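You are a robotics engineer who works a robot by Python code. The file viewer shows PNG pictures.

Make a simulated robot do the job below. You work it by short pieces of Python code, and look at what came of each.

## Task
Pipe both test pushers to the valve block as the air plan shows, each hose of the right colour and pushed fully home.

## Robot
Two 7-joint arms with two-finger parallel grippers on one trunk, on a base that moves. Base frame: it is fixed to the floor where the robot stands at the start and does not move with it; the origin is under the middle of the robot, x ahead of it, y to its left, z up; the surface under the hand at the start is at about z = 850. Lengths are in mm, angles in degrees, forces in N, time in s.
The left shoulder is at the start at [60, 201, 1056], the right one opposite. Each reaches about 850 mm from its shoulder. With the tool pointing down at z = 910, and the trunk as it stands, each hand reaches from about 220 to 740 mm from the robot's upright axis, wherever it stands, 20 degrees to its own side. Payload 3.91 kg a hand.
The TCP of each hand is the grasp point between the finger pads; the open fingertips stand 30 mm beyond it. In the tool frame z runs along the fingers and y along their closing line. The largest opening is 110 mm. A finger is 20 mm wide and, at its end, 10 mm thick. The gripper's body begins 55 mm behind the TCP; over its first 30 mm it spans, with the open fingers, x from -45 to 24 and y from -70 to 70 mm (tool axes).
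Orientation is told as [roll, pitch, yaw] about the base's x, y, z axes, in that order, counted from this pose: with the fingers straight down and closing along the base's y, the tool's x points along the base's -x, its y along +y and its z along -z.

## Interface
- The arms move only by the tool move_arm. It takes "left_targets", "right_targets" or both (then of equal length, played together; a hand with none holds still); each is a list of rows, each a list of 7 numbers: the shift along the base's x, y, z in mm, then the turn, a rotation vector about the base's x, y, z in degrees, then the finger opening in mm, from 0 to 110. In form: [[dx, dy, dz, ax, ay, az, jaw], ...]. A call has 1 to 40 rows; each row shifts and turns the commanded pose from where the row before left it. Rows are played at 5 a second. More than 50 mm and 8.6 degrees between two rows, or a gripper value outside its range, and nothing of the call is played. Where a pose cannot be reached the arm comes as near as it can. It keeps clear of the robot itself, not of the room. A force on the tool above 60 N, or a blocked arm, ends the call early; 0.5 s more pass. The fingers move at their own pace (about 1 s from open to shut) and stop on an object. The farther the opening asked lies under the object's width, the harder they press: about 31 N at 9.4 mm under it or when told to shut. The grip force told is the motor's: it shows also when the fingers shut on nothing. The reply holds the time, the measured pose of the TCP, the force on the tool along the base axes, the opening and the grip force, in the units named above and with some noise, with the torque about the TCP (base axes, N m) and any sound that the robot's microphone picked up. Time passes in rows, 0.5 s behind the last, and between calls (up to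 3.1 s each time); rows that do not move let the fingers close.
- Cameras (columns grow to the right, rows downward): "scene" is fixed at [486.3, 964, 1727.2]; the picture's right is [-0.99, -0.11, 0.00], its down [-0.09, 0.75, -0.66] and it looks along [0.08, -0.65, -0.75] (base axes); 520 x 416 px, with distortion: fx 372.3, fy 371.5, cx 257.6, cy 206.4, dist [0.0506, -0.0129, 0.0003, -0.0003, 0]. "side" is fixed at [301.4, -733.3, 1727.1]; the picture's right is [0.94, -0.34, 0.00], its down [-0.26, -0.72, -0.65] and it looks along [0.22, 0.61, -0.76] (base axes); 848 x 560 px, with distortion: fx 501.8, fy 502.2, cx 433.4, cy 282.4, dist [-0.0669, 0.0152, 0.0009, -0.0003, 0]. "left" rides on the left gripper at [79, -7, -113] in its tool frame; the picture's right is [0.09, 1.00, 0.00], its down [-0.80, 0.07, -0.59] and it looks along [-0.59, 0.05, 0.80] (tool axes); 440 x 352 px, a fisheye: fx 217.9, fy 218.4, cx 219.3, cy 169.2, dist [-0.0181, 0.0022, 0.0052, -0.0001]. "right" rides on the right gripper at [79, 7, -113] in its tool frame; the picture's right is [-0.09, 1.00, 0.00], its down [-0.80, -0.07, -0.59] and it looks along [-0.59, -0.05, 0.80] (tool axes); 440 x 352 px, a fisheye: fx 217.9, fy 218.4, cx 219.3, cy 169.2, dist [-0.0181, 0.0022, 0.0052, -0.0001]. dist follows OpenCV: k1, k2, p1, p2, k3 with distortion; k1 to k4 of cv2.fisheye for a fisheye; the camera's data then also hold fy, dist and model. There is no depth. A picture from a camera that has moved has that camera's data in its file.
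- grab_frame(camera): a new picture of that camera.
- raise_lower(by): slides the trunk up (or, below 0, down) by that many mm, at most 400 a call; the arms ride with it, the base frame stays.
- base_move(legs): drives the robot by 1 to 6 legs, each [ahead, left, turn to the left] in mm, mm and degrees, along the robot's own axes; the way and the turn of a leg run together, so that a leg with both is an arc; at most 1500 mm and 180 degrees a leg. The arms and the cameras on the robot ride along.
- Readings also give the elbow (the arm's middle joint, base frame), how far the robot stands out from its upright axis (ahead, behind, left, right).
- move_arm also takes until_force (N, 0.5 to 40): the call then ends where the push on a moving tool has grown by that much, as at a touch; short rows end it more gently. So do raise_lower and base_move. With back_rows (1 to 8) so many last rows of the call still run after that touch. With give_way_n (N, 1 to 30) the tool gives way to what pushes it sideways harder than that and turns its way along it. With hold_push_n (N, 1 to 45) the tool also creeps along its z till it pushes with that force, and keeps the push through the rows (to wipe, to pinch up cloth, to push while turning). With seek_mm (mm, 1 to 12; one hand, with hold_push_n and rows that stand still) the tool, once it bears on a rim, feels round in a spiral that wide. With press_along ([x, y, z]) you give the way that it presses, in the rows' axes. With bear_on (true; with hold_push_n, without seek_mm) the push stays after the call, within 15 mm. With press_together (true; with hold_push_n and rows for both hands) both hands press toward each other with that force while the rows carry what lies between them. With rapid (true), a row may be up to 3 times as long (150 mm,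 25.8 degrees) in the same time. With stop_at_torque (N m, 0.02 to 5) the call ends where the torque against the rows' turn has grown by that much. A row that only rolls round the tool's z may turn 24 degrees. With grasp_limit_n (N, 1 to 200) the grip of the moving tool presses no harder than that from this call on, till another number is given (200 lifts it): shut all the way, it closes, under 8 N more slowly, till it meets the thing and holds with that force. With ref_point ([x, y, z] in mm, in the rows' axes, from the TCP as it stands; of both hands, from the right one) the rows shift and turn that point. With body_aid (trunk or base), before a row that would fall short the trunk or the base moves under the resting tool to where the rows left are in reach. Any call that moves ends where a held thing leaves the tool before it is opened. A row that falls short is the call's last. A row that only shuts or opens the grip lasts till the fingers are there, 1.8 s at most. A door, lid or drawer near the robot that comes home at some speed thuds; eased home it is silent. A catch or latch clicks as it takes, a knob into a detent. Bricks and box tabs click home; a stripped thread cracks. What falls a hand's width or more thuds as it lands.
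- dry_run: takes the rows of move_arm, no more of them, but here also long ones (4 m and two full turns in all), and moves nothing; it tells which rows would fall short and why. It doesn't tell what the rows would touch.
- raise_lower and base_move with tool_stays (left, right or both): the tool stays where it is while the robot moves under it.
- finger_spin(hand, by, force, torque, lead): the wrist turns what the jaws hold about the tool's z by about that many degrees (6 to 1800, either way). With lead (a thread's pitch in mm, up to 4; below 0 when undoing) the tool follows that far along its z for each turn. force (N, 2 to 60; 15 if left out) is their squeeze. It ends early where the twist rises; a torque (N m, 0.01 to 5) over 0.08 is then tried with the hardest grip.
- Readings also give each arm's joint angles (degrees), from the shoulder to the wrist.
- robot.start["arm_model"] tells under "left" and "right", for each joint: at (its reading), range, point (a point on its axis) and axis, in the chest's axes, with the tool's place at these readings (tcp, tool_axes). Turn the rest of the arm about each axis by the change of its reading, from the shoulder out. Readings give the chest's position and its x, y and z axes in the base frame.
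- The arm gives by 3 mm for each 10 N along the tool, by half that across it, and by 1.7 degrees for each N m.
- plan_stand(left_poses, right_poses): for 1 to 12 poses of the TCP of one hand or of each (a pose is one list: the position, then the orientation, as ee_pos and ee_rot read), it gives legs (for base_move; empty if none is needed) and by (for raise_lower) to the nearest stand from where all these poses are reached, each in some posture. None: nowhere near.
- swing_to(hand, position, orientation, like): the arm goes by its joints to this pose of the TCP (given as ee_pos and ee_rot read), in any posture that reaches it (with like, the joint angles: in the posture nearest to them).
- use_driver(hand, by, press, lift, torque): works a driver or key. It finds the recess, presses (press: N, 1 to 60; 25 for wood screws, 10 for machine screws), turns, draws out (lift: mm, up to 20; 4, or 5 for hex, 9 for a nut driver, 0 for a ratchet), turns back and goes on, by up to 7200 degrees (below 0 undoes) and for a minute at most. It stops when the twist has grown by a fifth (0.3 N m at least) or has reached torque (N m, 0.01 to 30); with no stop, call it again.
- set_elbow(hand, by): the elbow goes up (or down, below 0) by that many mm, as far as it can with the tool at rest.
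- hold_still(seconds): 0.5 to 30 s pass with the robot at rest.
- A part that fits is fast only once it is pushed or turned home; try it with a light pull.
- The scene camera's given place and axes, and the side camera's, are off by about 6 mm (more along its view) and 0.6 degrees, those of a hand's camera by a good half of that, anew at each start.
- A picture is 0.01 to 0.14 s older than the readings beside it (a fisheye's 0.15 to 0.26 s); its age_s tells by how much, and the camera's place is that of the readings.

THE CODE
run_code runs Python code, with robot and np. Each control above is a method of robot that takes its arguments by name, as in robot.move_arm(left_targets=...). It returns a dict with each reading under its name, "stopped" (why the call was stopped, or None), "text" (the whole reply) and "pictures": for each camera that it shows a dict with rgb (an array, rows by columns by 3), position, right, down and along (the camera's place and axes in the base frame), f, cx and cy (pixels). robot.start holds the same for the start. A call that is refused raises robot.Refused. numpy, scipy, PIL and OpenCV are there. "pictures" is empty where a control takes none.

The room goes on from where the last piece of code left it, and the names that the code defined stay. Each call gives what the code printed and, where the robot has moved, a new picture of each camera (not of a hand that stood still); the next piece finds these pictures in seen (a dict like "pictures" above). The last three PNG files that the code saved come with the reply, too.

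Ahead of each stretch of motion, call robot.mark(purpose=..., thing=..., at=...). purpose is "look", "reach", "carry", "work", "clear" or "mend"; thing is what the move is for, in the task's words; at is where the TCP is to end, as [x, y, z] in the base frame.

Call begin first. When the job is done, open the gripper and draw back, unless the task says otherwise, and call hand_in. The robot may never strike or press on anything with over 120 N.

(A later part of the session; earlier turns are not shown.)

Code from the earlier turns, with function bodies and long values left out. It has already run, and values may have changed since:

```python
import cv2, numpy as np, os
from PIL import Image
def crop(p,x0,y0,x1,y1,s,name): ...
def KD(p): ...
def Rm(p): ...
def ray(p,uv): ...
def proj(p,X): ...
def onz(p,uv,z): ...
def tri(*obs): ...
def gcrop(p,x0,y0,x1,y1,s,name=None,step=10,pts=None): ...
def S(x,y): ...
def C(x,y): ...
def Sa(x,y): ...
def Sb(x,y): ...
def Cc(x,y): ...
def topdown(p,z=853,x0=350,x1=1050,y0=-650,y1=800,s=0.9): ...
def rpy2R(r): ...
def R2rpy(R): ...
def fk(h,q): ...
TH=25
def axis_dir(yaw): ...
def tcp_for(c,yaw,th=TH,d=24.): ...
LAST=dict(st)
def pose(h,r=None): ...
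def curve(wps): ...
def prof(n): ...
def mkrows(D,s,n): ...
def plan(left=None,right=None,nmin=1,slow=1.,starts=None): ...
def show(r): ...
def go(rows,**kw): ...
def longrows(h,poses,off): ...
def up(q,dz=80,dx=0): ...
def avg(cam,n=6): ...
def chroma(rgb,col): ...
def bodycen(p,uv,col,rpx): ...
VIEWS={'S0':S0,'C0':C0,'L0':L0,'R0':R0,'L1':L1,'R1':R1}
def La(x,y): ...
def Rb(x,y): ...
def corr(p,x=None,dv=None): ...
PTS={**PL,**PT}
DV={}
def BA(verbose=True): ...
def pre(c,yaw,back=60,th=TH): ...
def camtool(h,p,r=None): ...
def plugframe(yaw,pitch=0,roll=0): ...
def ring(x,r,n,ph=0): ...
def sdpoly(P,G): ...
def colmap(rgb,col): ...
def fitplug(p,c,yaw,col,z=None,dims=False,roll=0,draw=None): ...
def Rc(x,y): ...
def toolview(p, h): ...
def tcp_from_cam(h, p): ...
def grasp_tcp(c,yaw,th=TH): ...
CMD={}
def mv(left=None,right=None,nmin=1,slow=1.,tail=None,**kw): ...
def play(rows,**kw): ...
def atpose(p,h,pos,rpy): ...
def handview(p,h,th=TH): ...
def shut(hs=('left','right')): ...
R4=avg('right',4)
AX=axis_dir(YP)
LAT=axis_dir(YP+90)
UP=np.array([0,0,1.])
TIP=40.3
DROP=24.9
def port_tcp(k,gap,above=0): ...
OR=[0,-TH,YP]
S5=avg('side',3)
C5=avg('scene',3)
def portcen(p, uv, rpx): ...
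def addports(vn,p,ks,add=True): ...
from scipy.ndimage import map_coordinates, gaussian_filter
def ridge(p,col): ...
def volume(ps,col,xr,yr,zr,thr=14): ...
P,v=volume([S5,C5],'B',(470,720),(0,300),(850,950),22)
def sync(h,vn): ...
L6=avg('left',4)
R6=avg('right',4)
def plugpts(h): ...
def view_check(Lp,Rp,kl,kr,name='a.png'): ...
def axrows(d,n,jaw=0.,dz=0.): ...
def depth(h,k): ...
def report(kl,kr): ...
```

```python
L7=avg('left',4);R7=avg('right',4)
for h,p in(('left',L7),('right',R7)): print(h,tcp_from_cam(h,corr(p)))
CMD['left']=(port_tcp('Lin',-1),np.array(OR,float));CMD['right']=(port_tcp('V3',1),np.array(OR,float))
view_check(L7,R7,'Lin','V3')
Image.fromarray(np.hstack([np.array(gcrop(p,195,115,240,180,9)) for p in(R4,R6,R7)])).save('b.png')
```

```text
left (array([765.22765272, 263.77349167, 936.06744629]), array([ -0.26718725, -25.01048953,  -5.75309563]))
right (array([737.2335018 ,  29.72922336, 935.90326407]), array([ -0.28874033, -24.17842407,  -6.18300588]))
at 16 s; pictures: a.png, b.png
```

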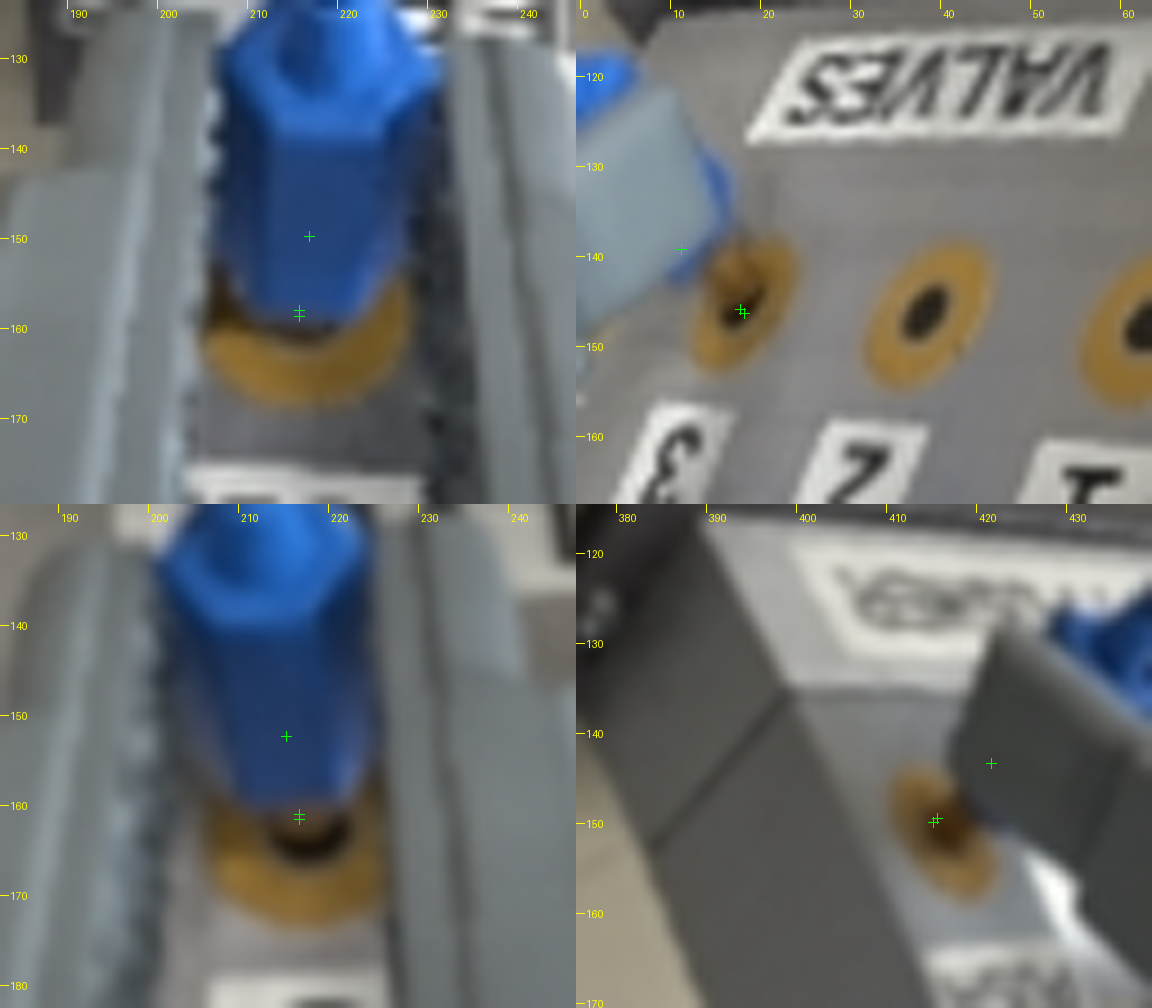

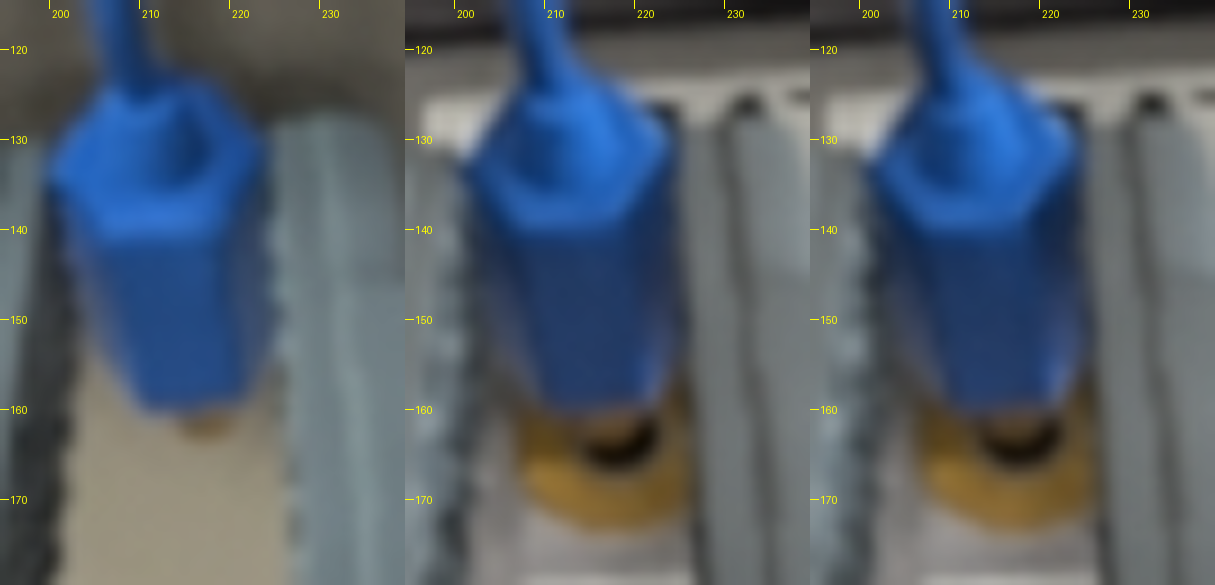

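```python
r=play({'left_targets':[list(UP*.4)+[0,0,0,0]]+axrows(10,4),'right_targets':[list(UP*2.2-AX*.8)+[0,0,0,0]]+axrows(12,4)},until_force=8)
report('Lin','V3')
L8=avg('left',3);R8=avg('right',3)
for h,p in(('left',L8),('right',R8)): print(h,tcp_from_cam(h,corr(p)));CMD[h]=(tcp_from_cam(h,corr(p))[0],np.array(OR,float))
view_check(L8,R8,'Lin','V3')
```

```text
t 17.9 stopped stopped in row 5 (left hand): the force on the tool changed by as much as was asked; the commanded pose now lies on the row's line, as far along as the tool got
  left [771.4, 263.0, 936.8] [-0.1, -25.0, -5.9] F [-1.4, -0.7, 1.8] T [0.0, -0.03, -0.07] w 16.6 31.1 q [2.1, 44.4, 11.1, 82.7, -45.0, 36.8, 26.8]
  right [744.4, 31.0, 938.7] [0.0, -24.9, -6.3] F [-0.5, 0.7, -1.1] T [0.01, 0.07, 0.02] w 16.6 31.2 q [-22.6, 48.7, -4.3, 83.3, -43.3, 38.7, 54.2]
   ["left joints allow a turn about the tool's z of: [210.0, -210.0]", "right joints allow a turn about the tool's z of: [190.0, -240.0]", "stopped in row 5 (left hand): the force on the tool changed by as much as was asked; the commanded pose now lies on the row's line, as far along as the tool got"]
  cmd left [776.3 261.6 935.8] [  0.  -25.   -6.1] read-cmd [-4.9  1.4  1. ]
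  cmd right [750.2  27.6 937.6] [  0.  -25.   -6.1] read-cmd [-5.8  3.4  1.1]
   left Lin depth 6.0 lat 0.9 dz 1.4 F ax/lat/z -1.3 -0.8 1.8
   right V3 depth 4.0 lat 2.7 dz 3.3 F ax/lat/z -0.6 0.6 -1.1
left (array([772.01788054, 261.7786777 , 938.07747199]), array([ -0.08874386, -24.91024776,  -5.92501097]))
right (array([746.31354452,  29.0187885 , 938.8069917 ]), array([ -0.00015264, -24.91975717,  -6.17185756]))
at 18 s; pictures: scene, right, left, side, a.png
```

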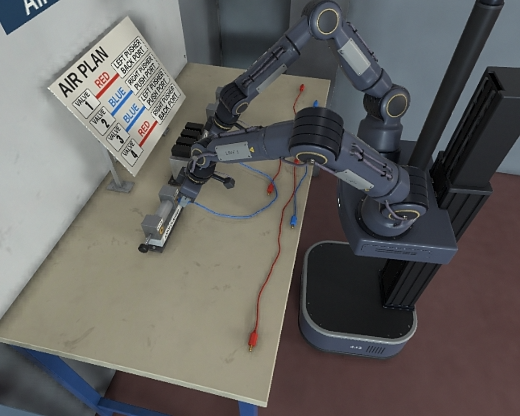

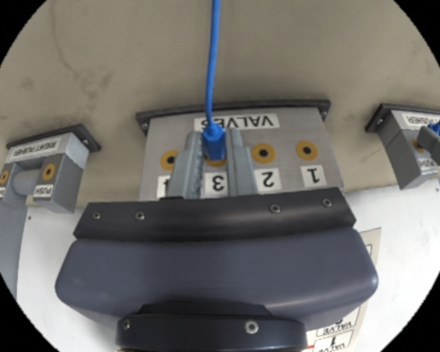

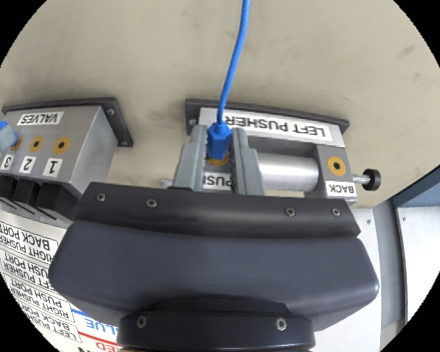

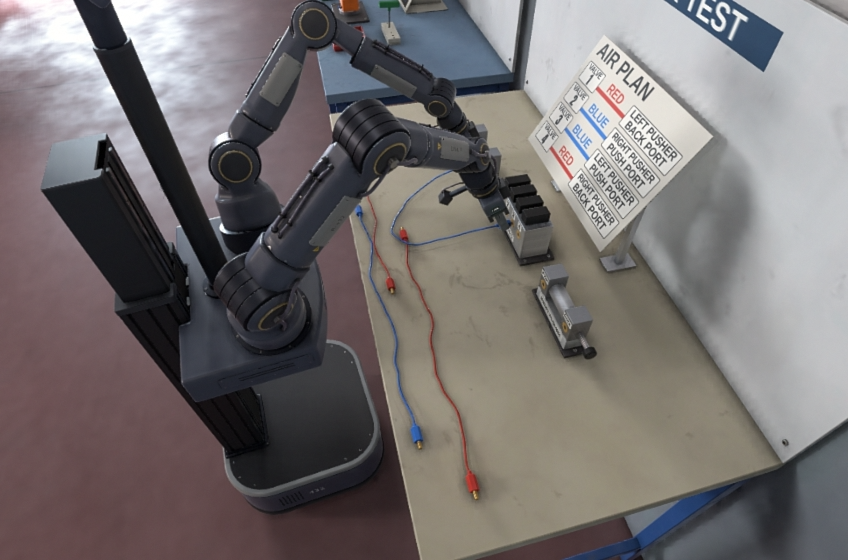

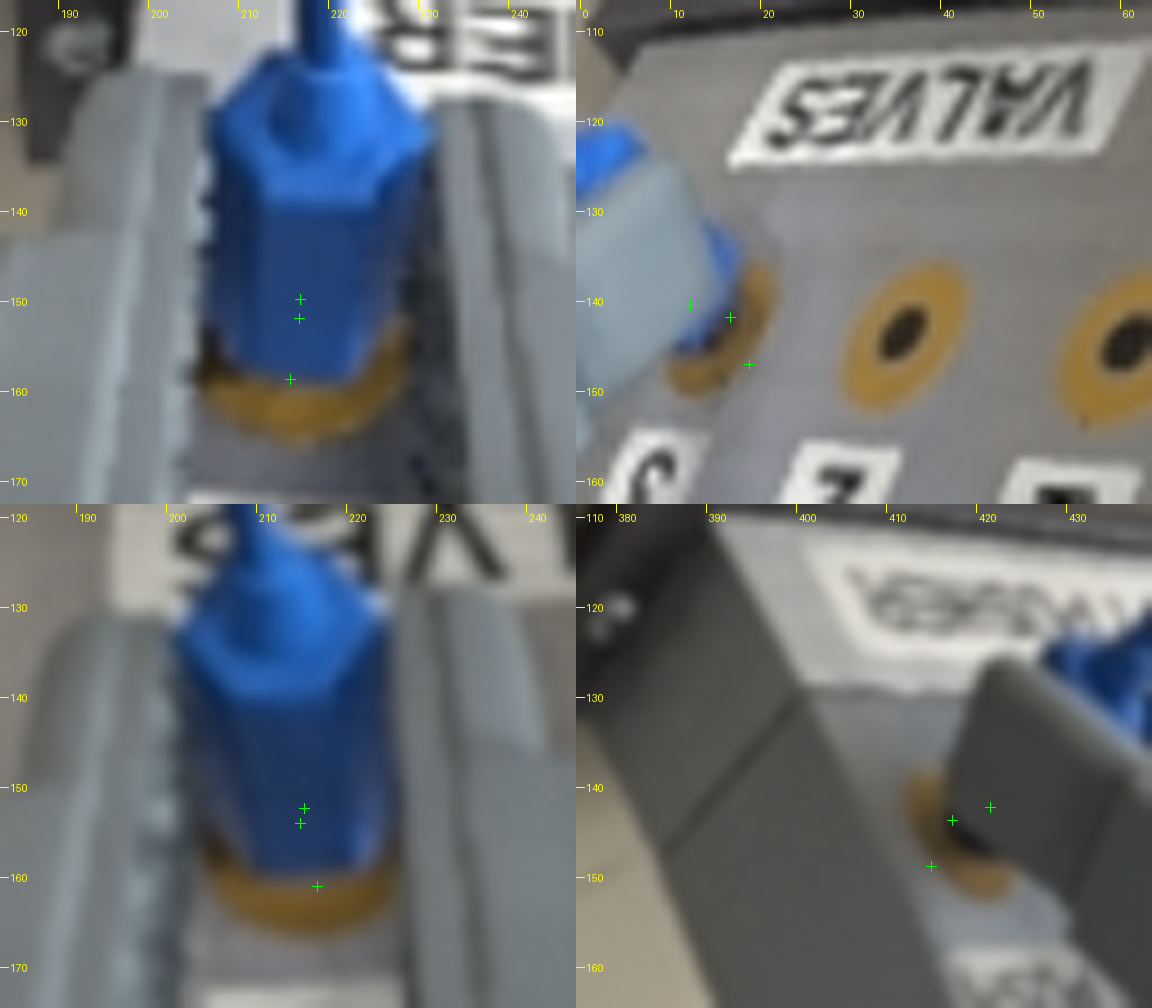

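```python
r=play({'left_targets':axrows(12,6,dz=-.5),'right_targets':axrows(12,6,dz=-.8)},until_force=30)
report('Lin','V3')
L9=avg('left',3);R9=avg('right',3)
for h,p in(('left',L9),('right',R9)): print(h,tcp_from_cam(h,corr(p)));CMD[h]=(tcp_from_cam(h,corr(p))[0],np.array(OR,float))
view_check(L9,R9,'Lin','V3')
```

```text
t 19.6 stopped None
  left [776.5, 262.3, 936.4] [-0.1, -24.3, -5.9] F [-18.0, 1.9, 6.1] T [0.02, 0.16, -0.03] w 16.6 30.9 q [2.1, 46.0, 11.6, 79.7, -44.1, 38.8, 25.4]
  right [751.5, 30.3, 939.7] [-0.1, -24.3, -6.2] F [-12.2, 0.5, 0.2] T [0.03, 0.3, 0.02] w 16.6 31.1 q [-21.4, 50.0, -3.3, 80.5, -42.0, 40.3, 52.0]
   ["left joints allow a turn about the tool's z of: [210.0, -210.0]", "right joints allow a turn about the tool's z of: [180.0, -240.0]", 'heard: snap, snap']
  cmd left [783.9 260.5 937.6] [  0.  -25.   -6.1] read-cmd [-7.4  1.8 -1.2]
  cmd right [758.2  27.7 938. ] [  0.  -25.   -6.1] read-cmd [-6.7  2.6  1.7]
   left Lin depth 11.1 lat 0.7 dz 1.0 F ax/lat/z -18.1 -0.0 6.1
   right V3 depth 11.2 lat 2.8 dz 4.3 F ax/lat/z -12.2 -0.8 0.2
left (array([777.6938979 , 261.74021776, 937.04893626]), array([ -0.03067634, -24.21838695,  -5.84757235]))
right (array([750.43582752,  29.83158552, 938.42403826]), array([ -0.1652121 , -24.2923356 ,  -6.09681301]))
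at 20 s; pictures: scene, right, left, side, a.png
```

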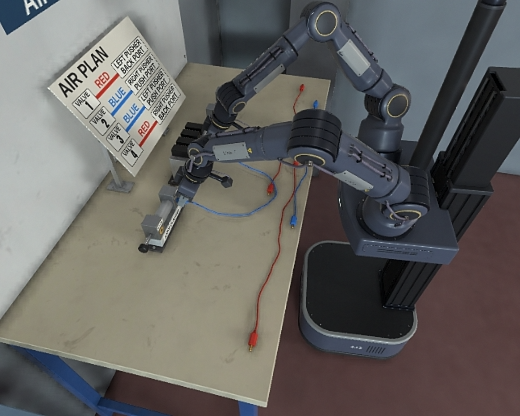

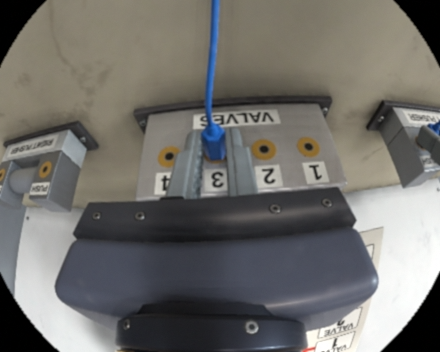

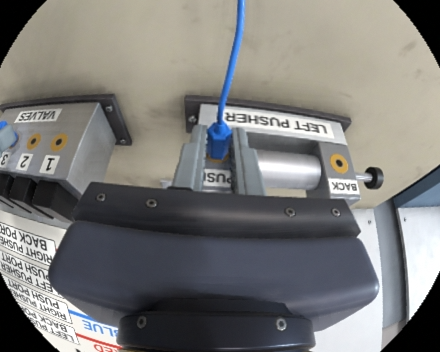

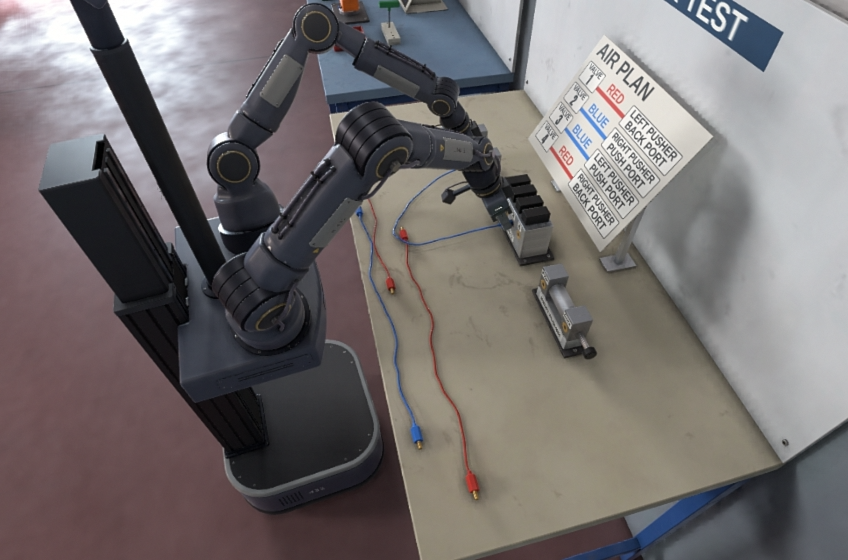

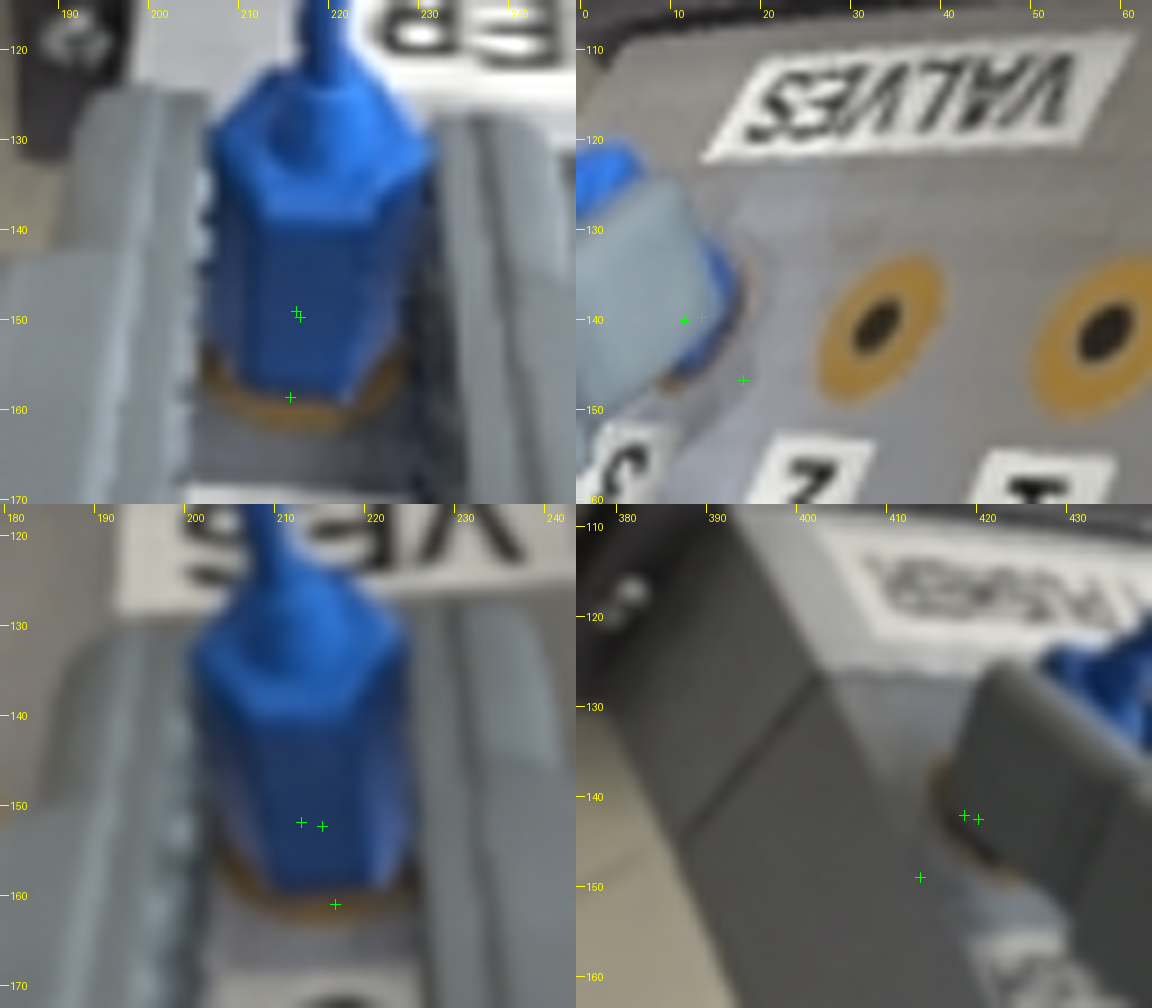

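```python
robot.mark(purpose='work',thing='light pull on the blue hose plugs',at=port_tcp('Lin',-10).round().tolist())
r=play({'left_targets':axrows(-6.5,3,dz=.5),'right_targets':axrows(-5.5,3,dz=.4)})
report('Lin','V3')
L10=avg('left',3);R10=avg('right',3)
for h,p in(('left',L10),('right',R10)): print(h,tcp_from_cam(h,corr(p)));CMD[h]=(tcp_from_cam(h,corr(p))[0],np.array(OR,float))
view_check(L10,R10,'Lin','V3')
S10=avg('side',3);C10=avg('scene',3)
Image.fromarray(np.hstack([np.array(gcrop(S10,370,190,450,270,7)),np.array(gcrop(C10,230,150,310,230,7))])).save('b.png')
gcrop(S10,380,330,848,560,2.5,'c.png',step=20)
```

```text
t 20.5 stopped None
  left [776.3, 262.4, 936.0] [0.0, -24.9, -5.8] F [-1.0, 1.1, 1.9] T [0.01, -0.08, -0.03] w 16.6 30.9 q [2.0, 45.2, 11.1, 81.1, -44.6, 37.5, 26.2]
  right [751.3, 30.3, 939.4] [0.0, -24.7, -6.2] F [-3.5, 1.6, -1.0] T [0.05, 0.13, -0.03] w 16.6 31.0 q [-21.9, 49.5, -3.8, 81.6, -42.5, 39.4, 52.9]
   ["left joints allow a turn about the tool's z of: [210.0, -210.0]", "right joints allow a turn about the tool's z of: [180.0, -240.0]"]
  cmd left [771.2 262.4 937.5] [  0.  -25.   -6.1] read-cmd [ 5.1 -0.  -1.5]
  cmd right [745.   30.4 938.8] [  0.  -25.   -6.1] read-cmd [ 6.3 -0.1  0.6]
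   left Lin depth 10.9 lat 0.8 dz 0.6 F ax/lat/z -1.1 1.0 1.9
   right V3 depth 11.0 lat 2.8 dz 4.0 F ax/lat/z -3.7 1.2 -1.0
left (array([777.62805492, 261.88539599, 936.79914392]), array([ -0.11934163, -24.8261136 ,  -5.75372958]))
right (array([751.23724631,  28.3749295 , 937.28266863]), array([  0.01378967, -24.62009516,  -6.22561956]))
at 21 s; pictures: scene, side, a.png, b.png, c.png
```

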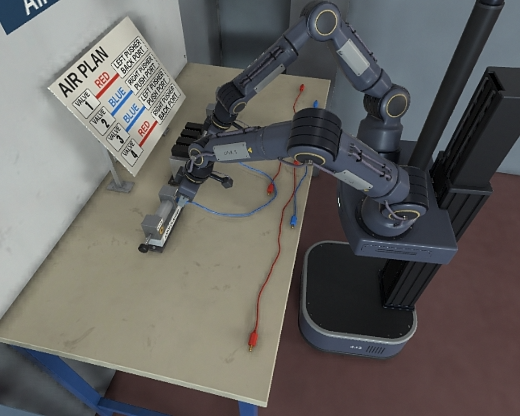

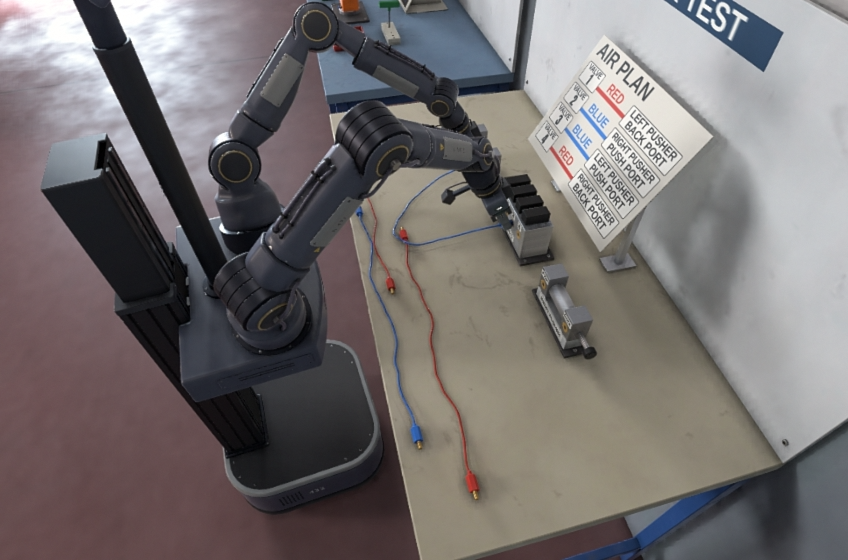

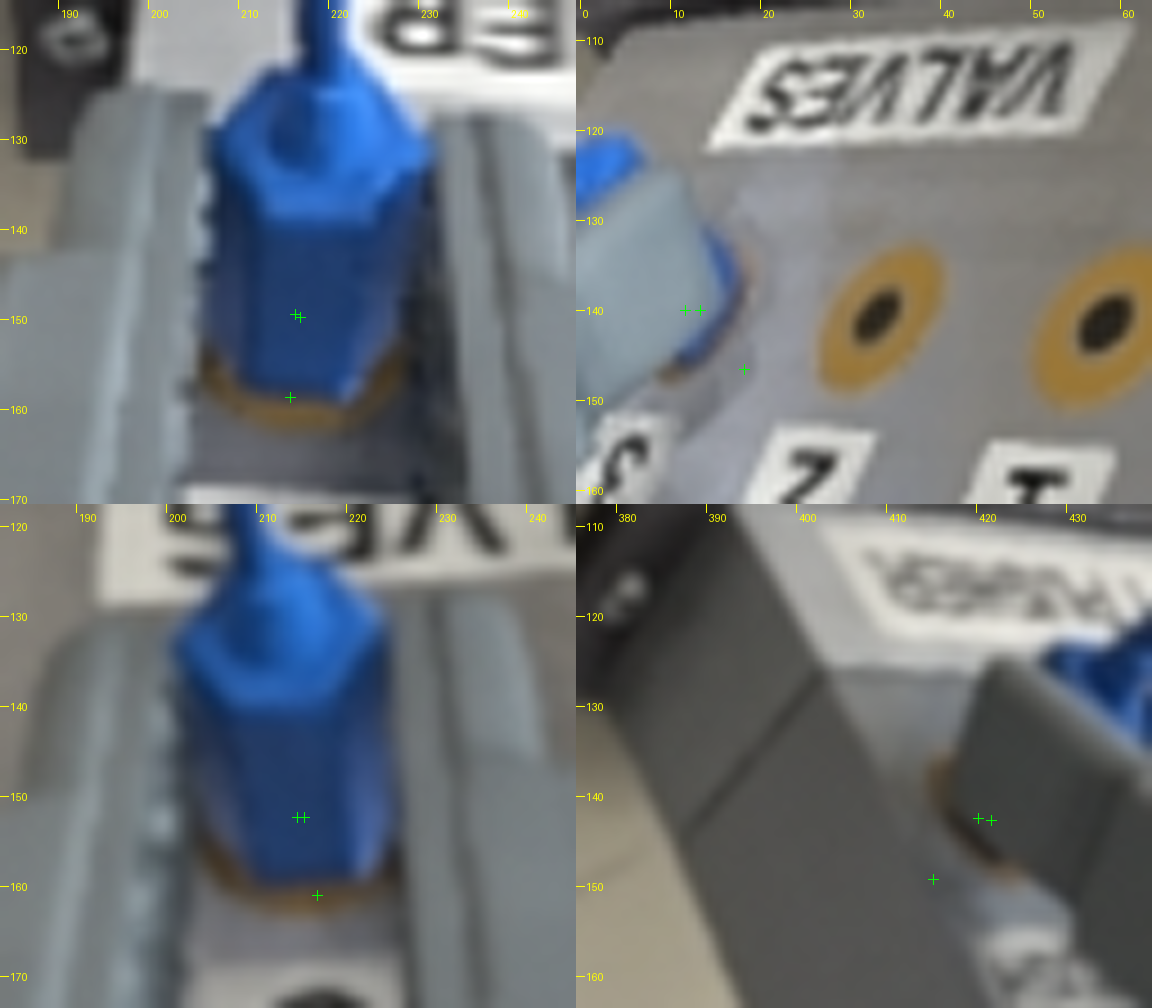

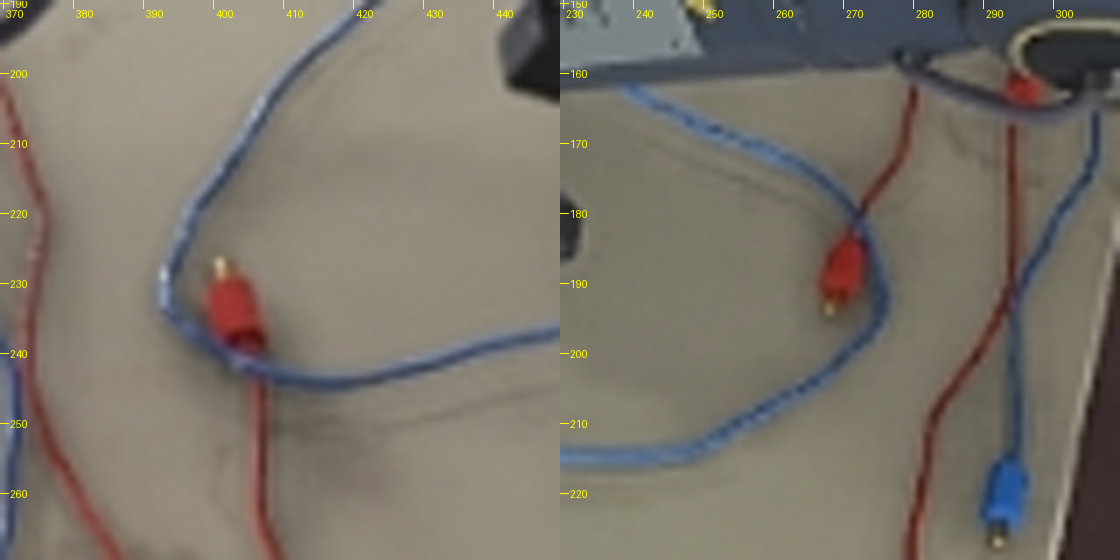

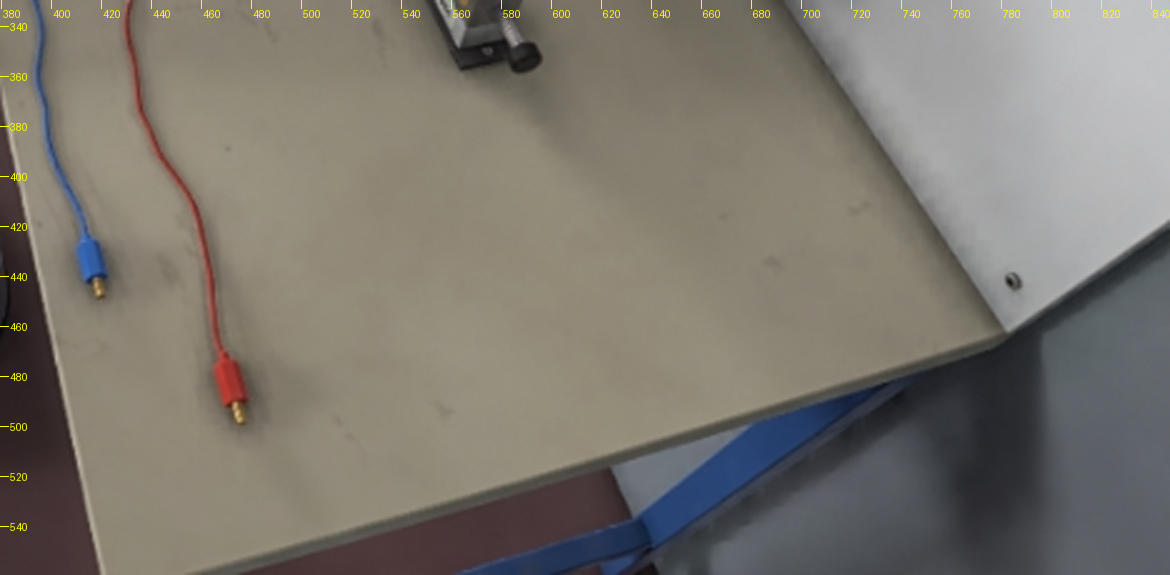

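```python
r=play({'left_targets':axrows(-4,2),'right_targets':axrows(-6,2,dz=.3)})
report('Lin','V3')
L11=avg('left',3);R11=avg('right',3)
for h,p in(('left',L11),('right',R11)): print(h,tcp_from_cam(h,corr(p)));CMD[h]=(tcp_from_cam(h,corr(p))[0],np.array(OR,float))
view_check(L11,R11,'Lin','V3')
```

```text
t 21.2 stopped None
  left [777.1, 263.6, 935.9] [-0.2, -25.2, -5.9] F [4.6, 0.0, 1.0] T [0.02, -0.14, -0.01] w 16.6 30.9 q [1.9, 44.6, 10.9, 82.1, -44.9, 36.7, 26.6]
  right [751.3, 28.7, 938.0] [0.1, -25.5, -6.1] F [9.3, 0.9, -2.7] T [0.07, -0.17, 0.08] w 16.6 30.8 q [-22.6, 48.8, -4.6, 83.1, -43.4, 37.9, 54.1]
   ["left joints allow a turn about the tool's z of: [210.0, -210.0]", "right joints allow a turn about the tool's z of: [190.0, -240.0]"]
  cmd left [773.7 262.3 936.8] [  0.  -25.   -6.1] read-cmd [ 3.4  1.3 -0.9]
  cmd right [745.3  29.  937.6] [  0.  -25.   -6.1] read-cmd [ 6.  -0.3  0.4]
   left Lin depth 11.6 lat 2.1 dz 0.5 F ax/lat/z 4.6 0.5 1.0
   right V3 depth 11.1 lat 1.2 dz 2.6 F ax/lat/z 9.2 1.9 -2.7
left (array([775.78967783, 263.22252303, 937.65263127]), array([ -0.26580176, -25.14720019,  -5.77092652]))
right (array([750.1437937 ,  28.30792165, 936.89689358]), array([  0.15394196, -25.44996187,  -5.99970095]))
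at 21 s; pictures: scene, side, a.png
```

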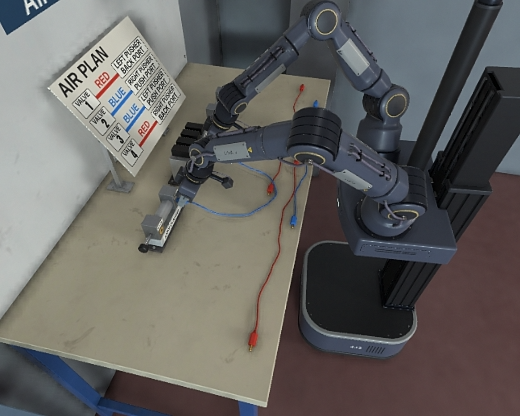

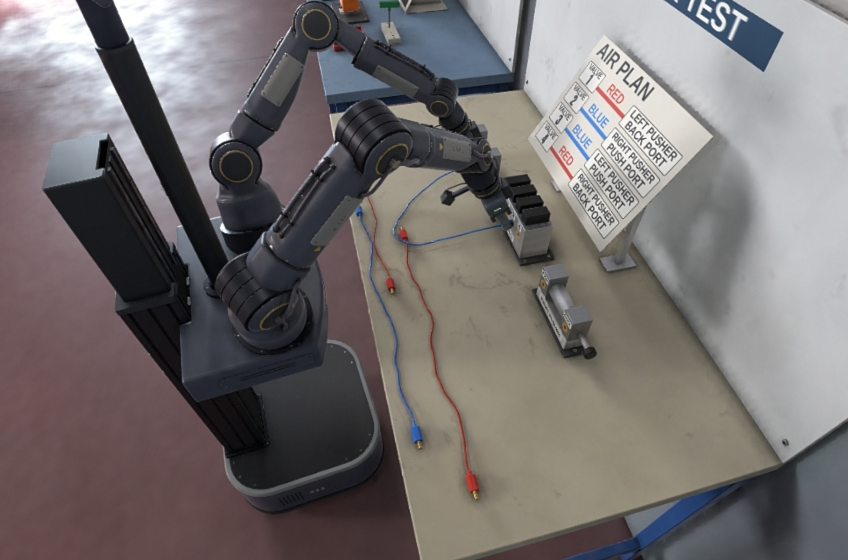

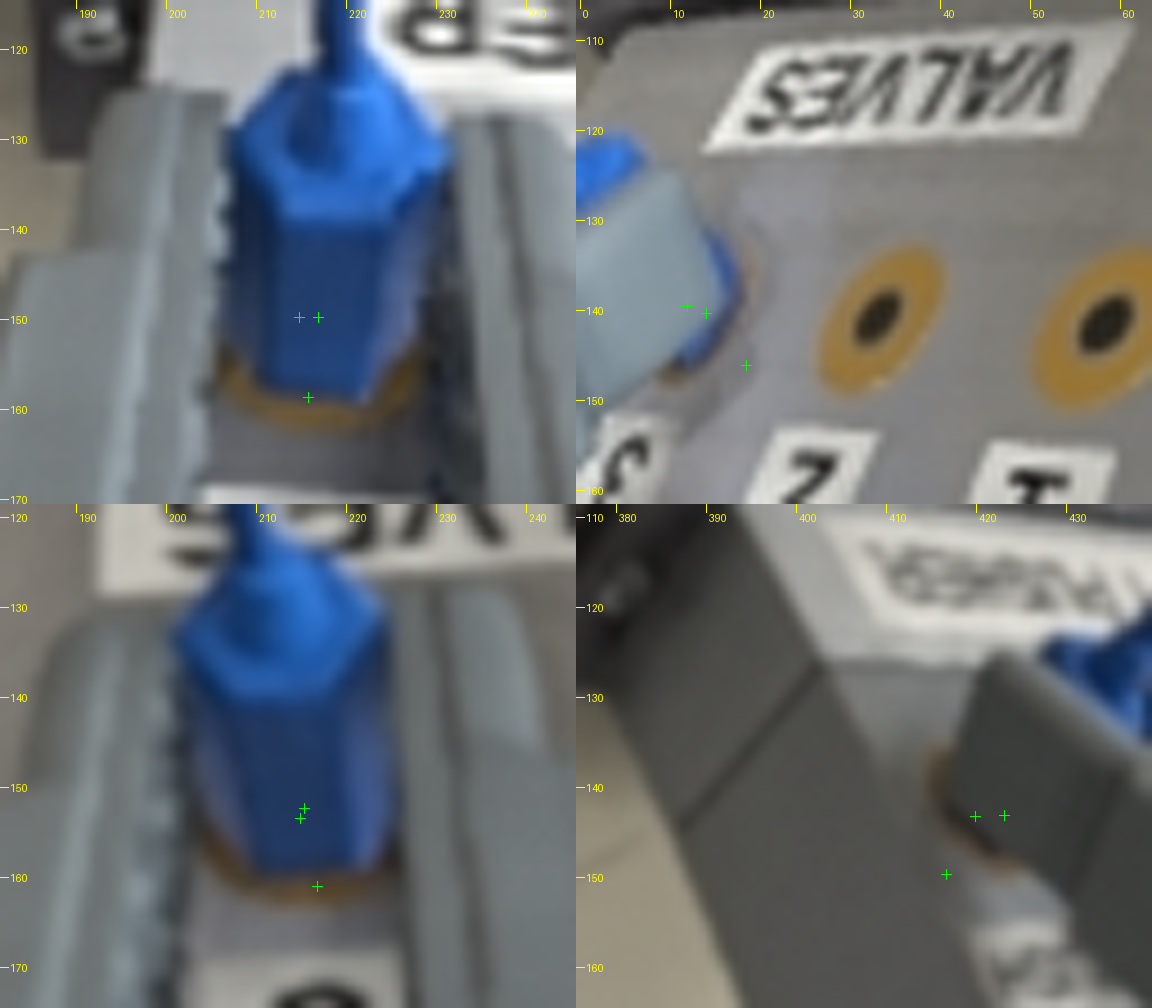

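```python
TIP=43.0
ZT=rpy2R(OR)[:,2]
def release(hs=('left','right'),w=32.):
    r=play({h+'_targets':[[0,0,0,0,0,0,w]] for h in hs})
    for h in hs: CMD[h]=(pose(h)[0],np.array(OR,float))
    return r
def pre2(c,yaw,back=55): return grasp_tcp(c,yaw)-rpy2R([0,-TH,yaw])[:,2]*back
robot.mark(purpose='clear',thing='blue hose plugs',at=(CMD['left'][0]-ZT*45).round().tolist())
r=release()
cl=np.array([530,36,857.7]);pl=pre2(cl,84,70);pr=pre2(PTS['RR_r'],-96)
rows=plan(left=[(CMD['left'][0]-ZT*40-AX*6,OR,32),(CMD['left'][0]+[-75,-30,62],[0,-TH,12],36),(pl,[0,-TH,84],40)],
          right=[(CMD['right'][0]-ZT*40-AX*6,OR,32),(CMD['right'][0]+[-70,-50,62],[0,-TH,-14],36),(pr,[0,-TH,-96],40)],starts=CMD)
print(len(rows['left_targets']),robot.dry_run(**rows)['text'],pl,pr)
robot.mark(purpose='reach',thing='red hose for valve 4 and right pusher',at=pr.round().tolist())
r=play(rows)
```

```text
t 22.7 stopped None
  left [775.1, 263.0, 935.9] [-0.2, -25.1, -5.9] F [0.7, 0.2, 0.0] T [0.02, -0.02, -0.01] w 31.6 0.0 q [2.1, 45.0, 11.1, 81.5, -44.6, 37.0, 26.1]
  right [751.5, 29.2, 938.5] [0.2, -25.4, -6.0] F [0.4, 0.1, -0.7] T [0.0, 0.06, 0.01] w 31.4 0.1 q [-22.3, 49.2, -4.4, 82.4, -43.1, 38.3, 53.6]
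   ["left joints allow a turn about the tool's z of: [210.0, -210.0]", "right joints allow a turn about the tool's z of: [180.0, -240.0]"]
  cmd left [775.8 263.2 937.7] [  0.  -25.   -6.1] read-cmd [-0.7 -0.2 -1.8]
  cmd right [750.1  28.3 936.9] [  0.  -25.   -6.1] read-cmd [1.4 0.9 1.6]
15 every row is in reach [525.53017202  -6.52757242 946.0307787 ] [ 469.67580947 -448.05595785  932.83369695]
t 27.0 stopped None
  left [523.6, -7.7, 945.8] [0.1, -25.2, 83.8] F [0.5, -1.2, -0.6] T [0.0, -0.01, -0.01] w 39.9 0.2 q [-53.4, 59.1, -3.7, 79.2, -26.4, 78.7, 147.8]
  right [464.6, -446.4, 934.8] [-0.2, -25.0, -95.8] F [0.0, -0.1, -0.1] T [0.02, 0.02, 0.01] w 39.6 0.0 q [3.4, 19.2, -41.4, 110.0, -42.9, 33.8, 88.2]
   ["left joints allow a turn about the tool's z of: [340.0, -70.0]", "right joints allow a turn about the tool's z of: [160.0, -270.0]"]
  cmd left [525.5  -6.5 946. ] [  0. -25.  84.] read-cmd [-1.9 -1.2 -0.2]
  cmd right [ 469.7 -448.1  932.8] [  0. -25. -96.] read-cmd [-5.1  1.7  2. ]
at 27 s; pictures: scene, right, left, side
```

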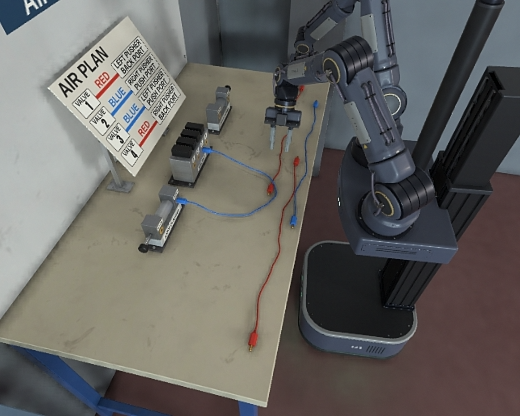

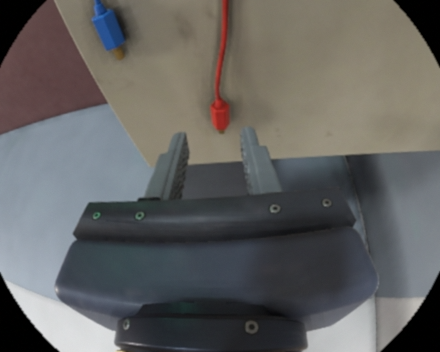

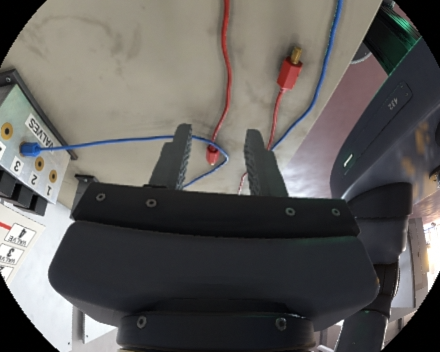

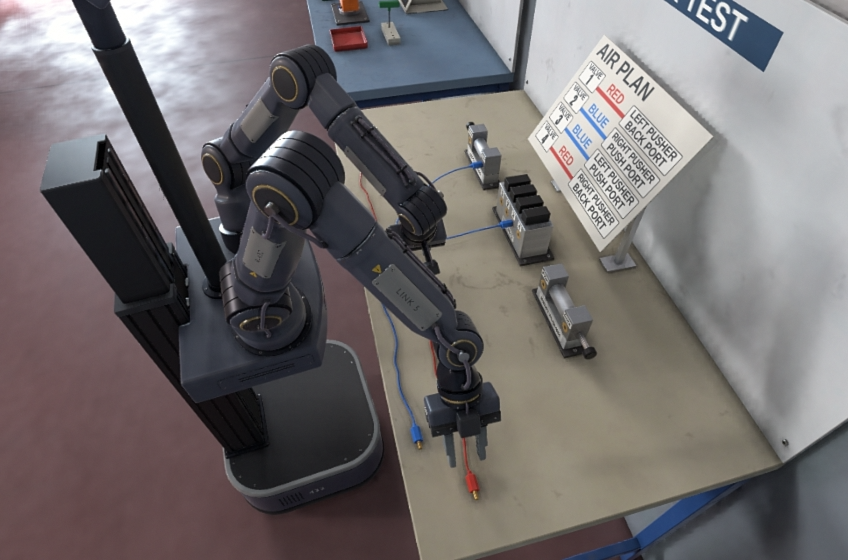

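```python
def aim(h,k,yaw,c=None,draw=None,p=None):
    # plug place relative to the hand, from the hand camera; the TCP's height from reading and camera
    p=p or avg(h,4)
    pc,rc=tcp_from_cam(h,corr(p));pr_,rr=pose(h)
    pos=(pc+pr_)/2;rpy=(rc+rr)/2
    CMD[h]=(pos,CMD[h][1])
    q=atpose(p,h,pos,rpy);c=np.array(PTS[k] if c is None else c,float);c[2]=857.7
    f=fitplug(q,c,yaw,k[0],draw=draw);g=fitplug(q,f[0],f[1],k[0],dims=True)
    print(h,k,'tcp',pos.round(1),rpy.round(1),'plug',f[0].round(1),round(f[1],1),f[2],f[3],'free dims',g[2])
    return f[0],f[1],p
D=[]
c,yw,R12=aim('right','RR_r',-96,draw=D);L12=avg('left',4)
Image.fromarray(np.hstack([D[0],np.array(gcrop(L12,185,125,241,181,7)),np.array(gcrop(L12,0,120,56,176,7))])).save('a.png')
```

```text
right RR_r tcp [ 464.1 -447.1  933.6] [ -0.2 -25.  -95.8] plug [ 465.1 -485.1  857.7] -97.3 [ 9.1 26.5 -0.9] 0.067 free dims [ 9.1 27.4 -1.3]
at 27 s; pictures: a.png
```

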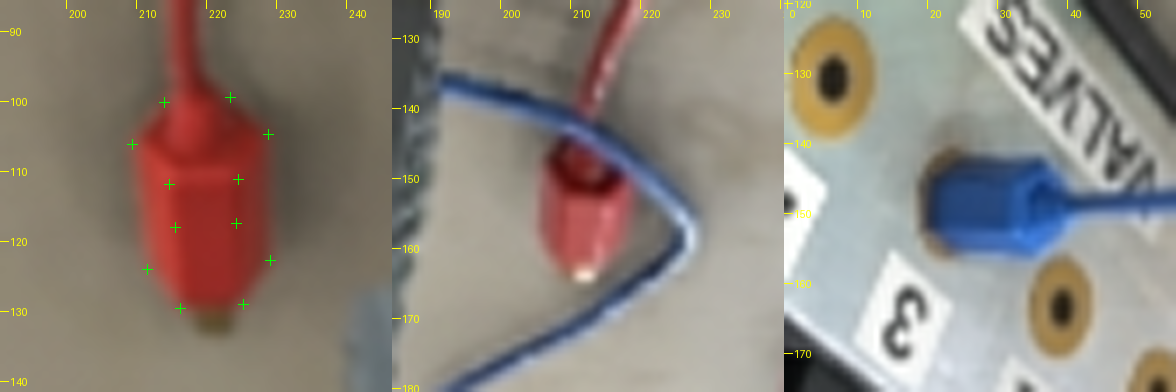

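```python
g=grasp_tcp(c,-97)
robot.mark(purpose='reach',thing='red hose, outer plug for the right pusher',at=g.round().tolist())
r=mv(right=[(g,[0,-TH,-97],34)],nmin=5,tail=[[0,0,0,0,0,0,0.]])
GZ={'right':pose('right')[0][2]}
R13=avg('right',4);print(tcp_from_cam('right',corr(R13)))
gcrop(R13,180,100,255,180,6,'a.png')
```

```text
t 29.0 stopped None
  left [522.3, -7.1, 945.7] [0.1, -25.2, 83.8] F [0.2, 0.6, 0.1] T [0.02, 0.0, -0.02] w 39.9 0.1 q [-53.4, 59.0, -3.7, 79.4, -26.4, 78.5, 147.9]
  right [465.9, -472.1, 882.5] [-0.1, -25.2, -97.0] F [-0.4, 0.0, 0.3] T [0.0, 0.0, -0.06] w 16.6 30.9 q [11.3, 29.0, -40.2, 106.8, -39.5, 24.9, 87.5]
   ["right joints allow a turn about the tool's z of: [160.0, -280.0]"]
  cmd right [ 466.7 -472.   882.6] [  0. -25. -97.] read-cmd [-0.8 -0.1 -0.1]
(array([ 465.99560648, -473.89845158,  880.75724674]), array([  0.01424832, -25.08865284, -97.06121335]))
at 29 s; pictures: scene, right, side, a.png
```

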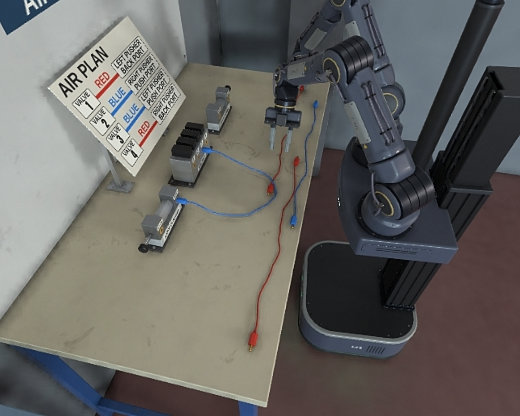

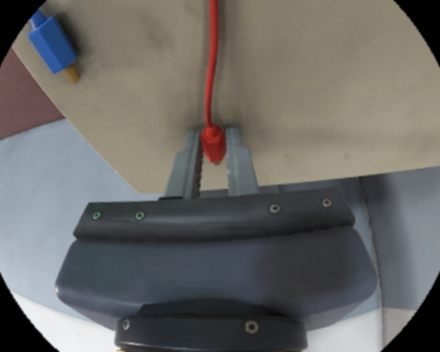

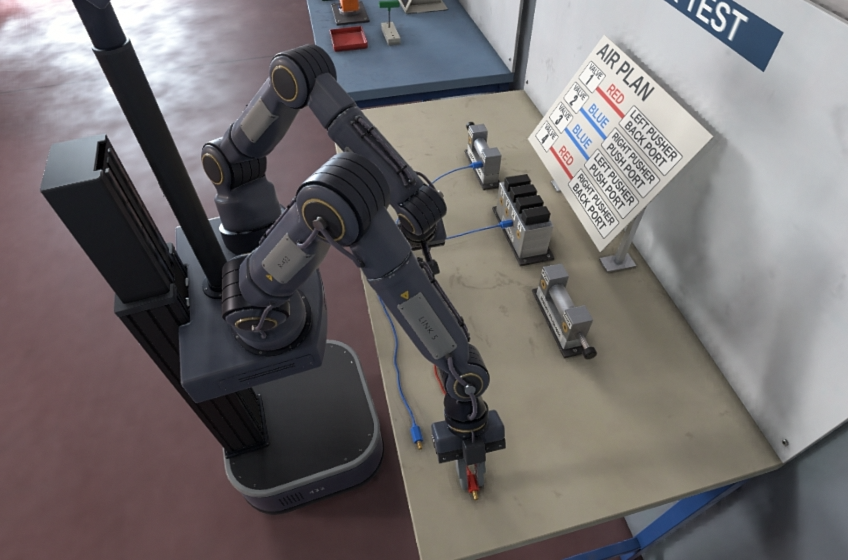

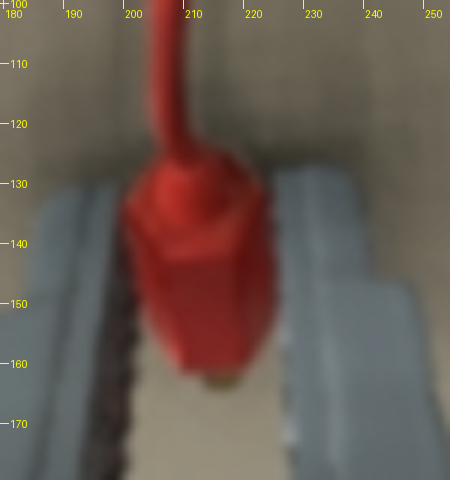

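```python
t=CMD['right'][0]+[-6,-100,14]
rows=plan(right=[(CMD['right'][0]+[-1,-14,9],[0,-TH,-97],0),(t,[0,-TH,-97],0)],nmin=8,starts=CMD)
print(robot.dry_run(**rows)['text'])
robot.mark(purpose='work',thing='red hose, drawn out from under the blue loop',at=t.round().tolist())
r=play(rows)
L14=avg('left',4);gcrop(L14,150,50,300,190,6,'a.png')
```

```text
every row is in reach
t 31.1 stopped None
  left [522.3, -7.0, 945.7] [0.1, -25.2, 83.8] F [-0.2, 0.1, 0.0] T [-0.02, -0.01, -0.04] w 39.9 0.0 q [-53.4, 59.0, -3.7, 79.5, -26.4, 78.5, 147.9]
  right [460.4, -573.3, 895.5] [-0.2, -25.1, -97.0] F [0.3, 0.5, -0.7] T [0.02, -0.03, -0.01] w 16.5 31.3 q [31.1, 30.5, -29.2, 89.8, -28.5, 30.5, 65.9]
   ["right joints allow a turn about the tool's z of: [170.0, -260.0]"]
  cmd right [ 460.7 -572.   896.6] [  0. -25. -97.] read-cmd [-0.3 -1.3 -1.1]
at 31 s; pictures: scene, right, side, a.png
```

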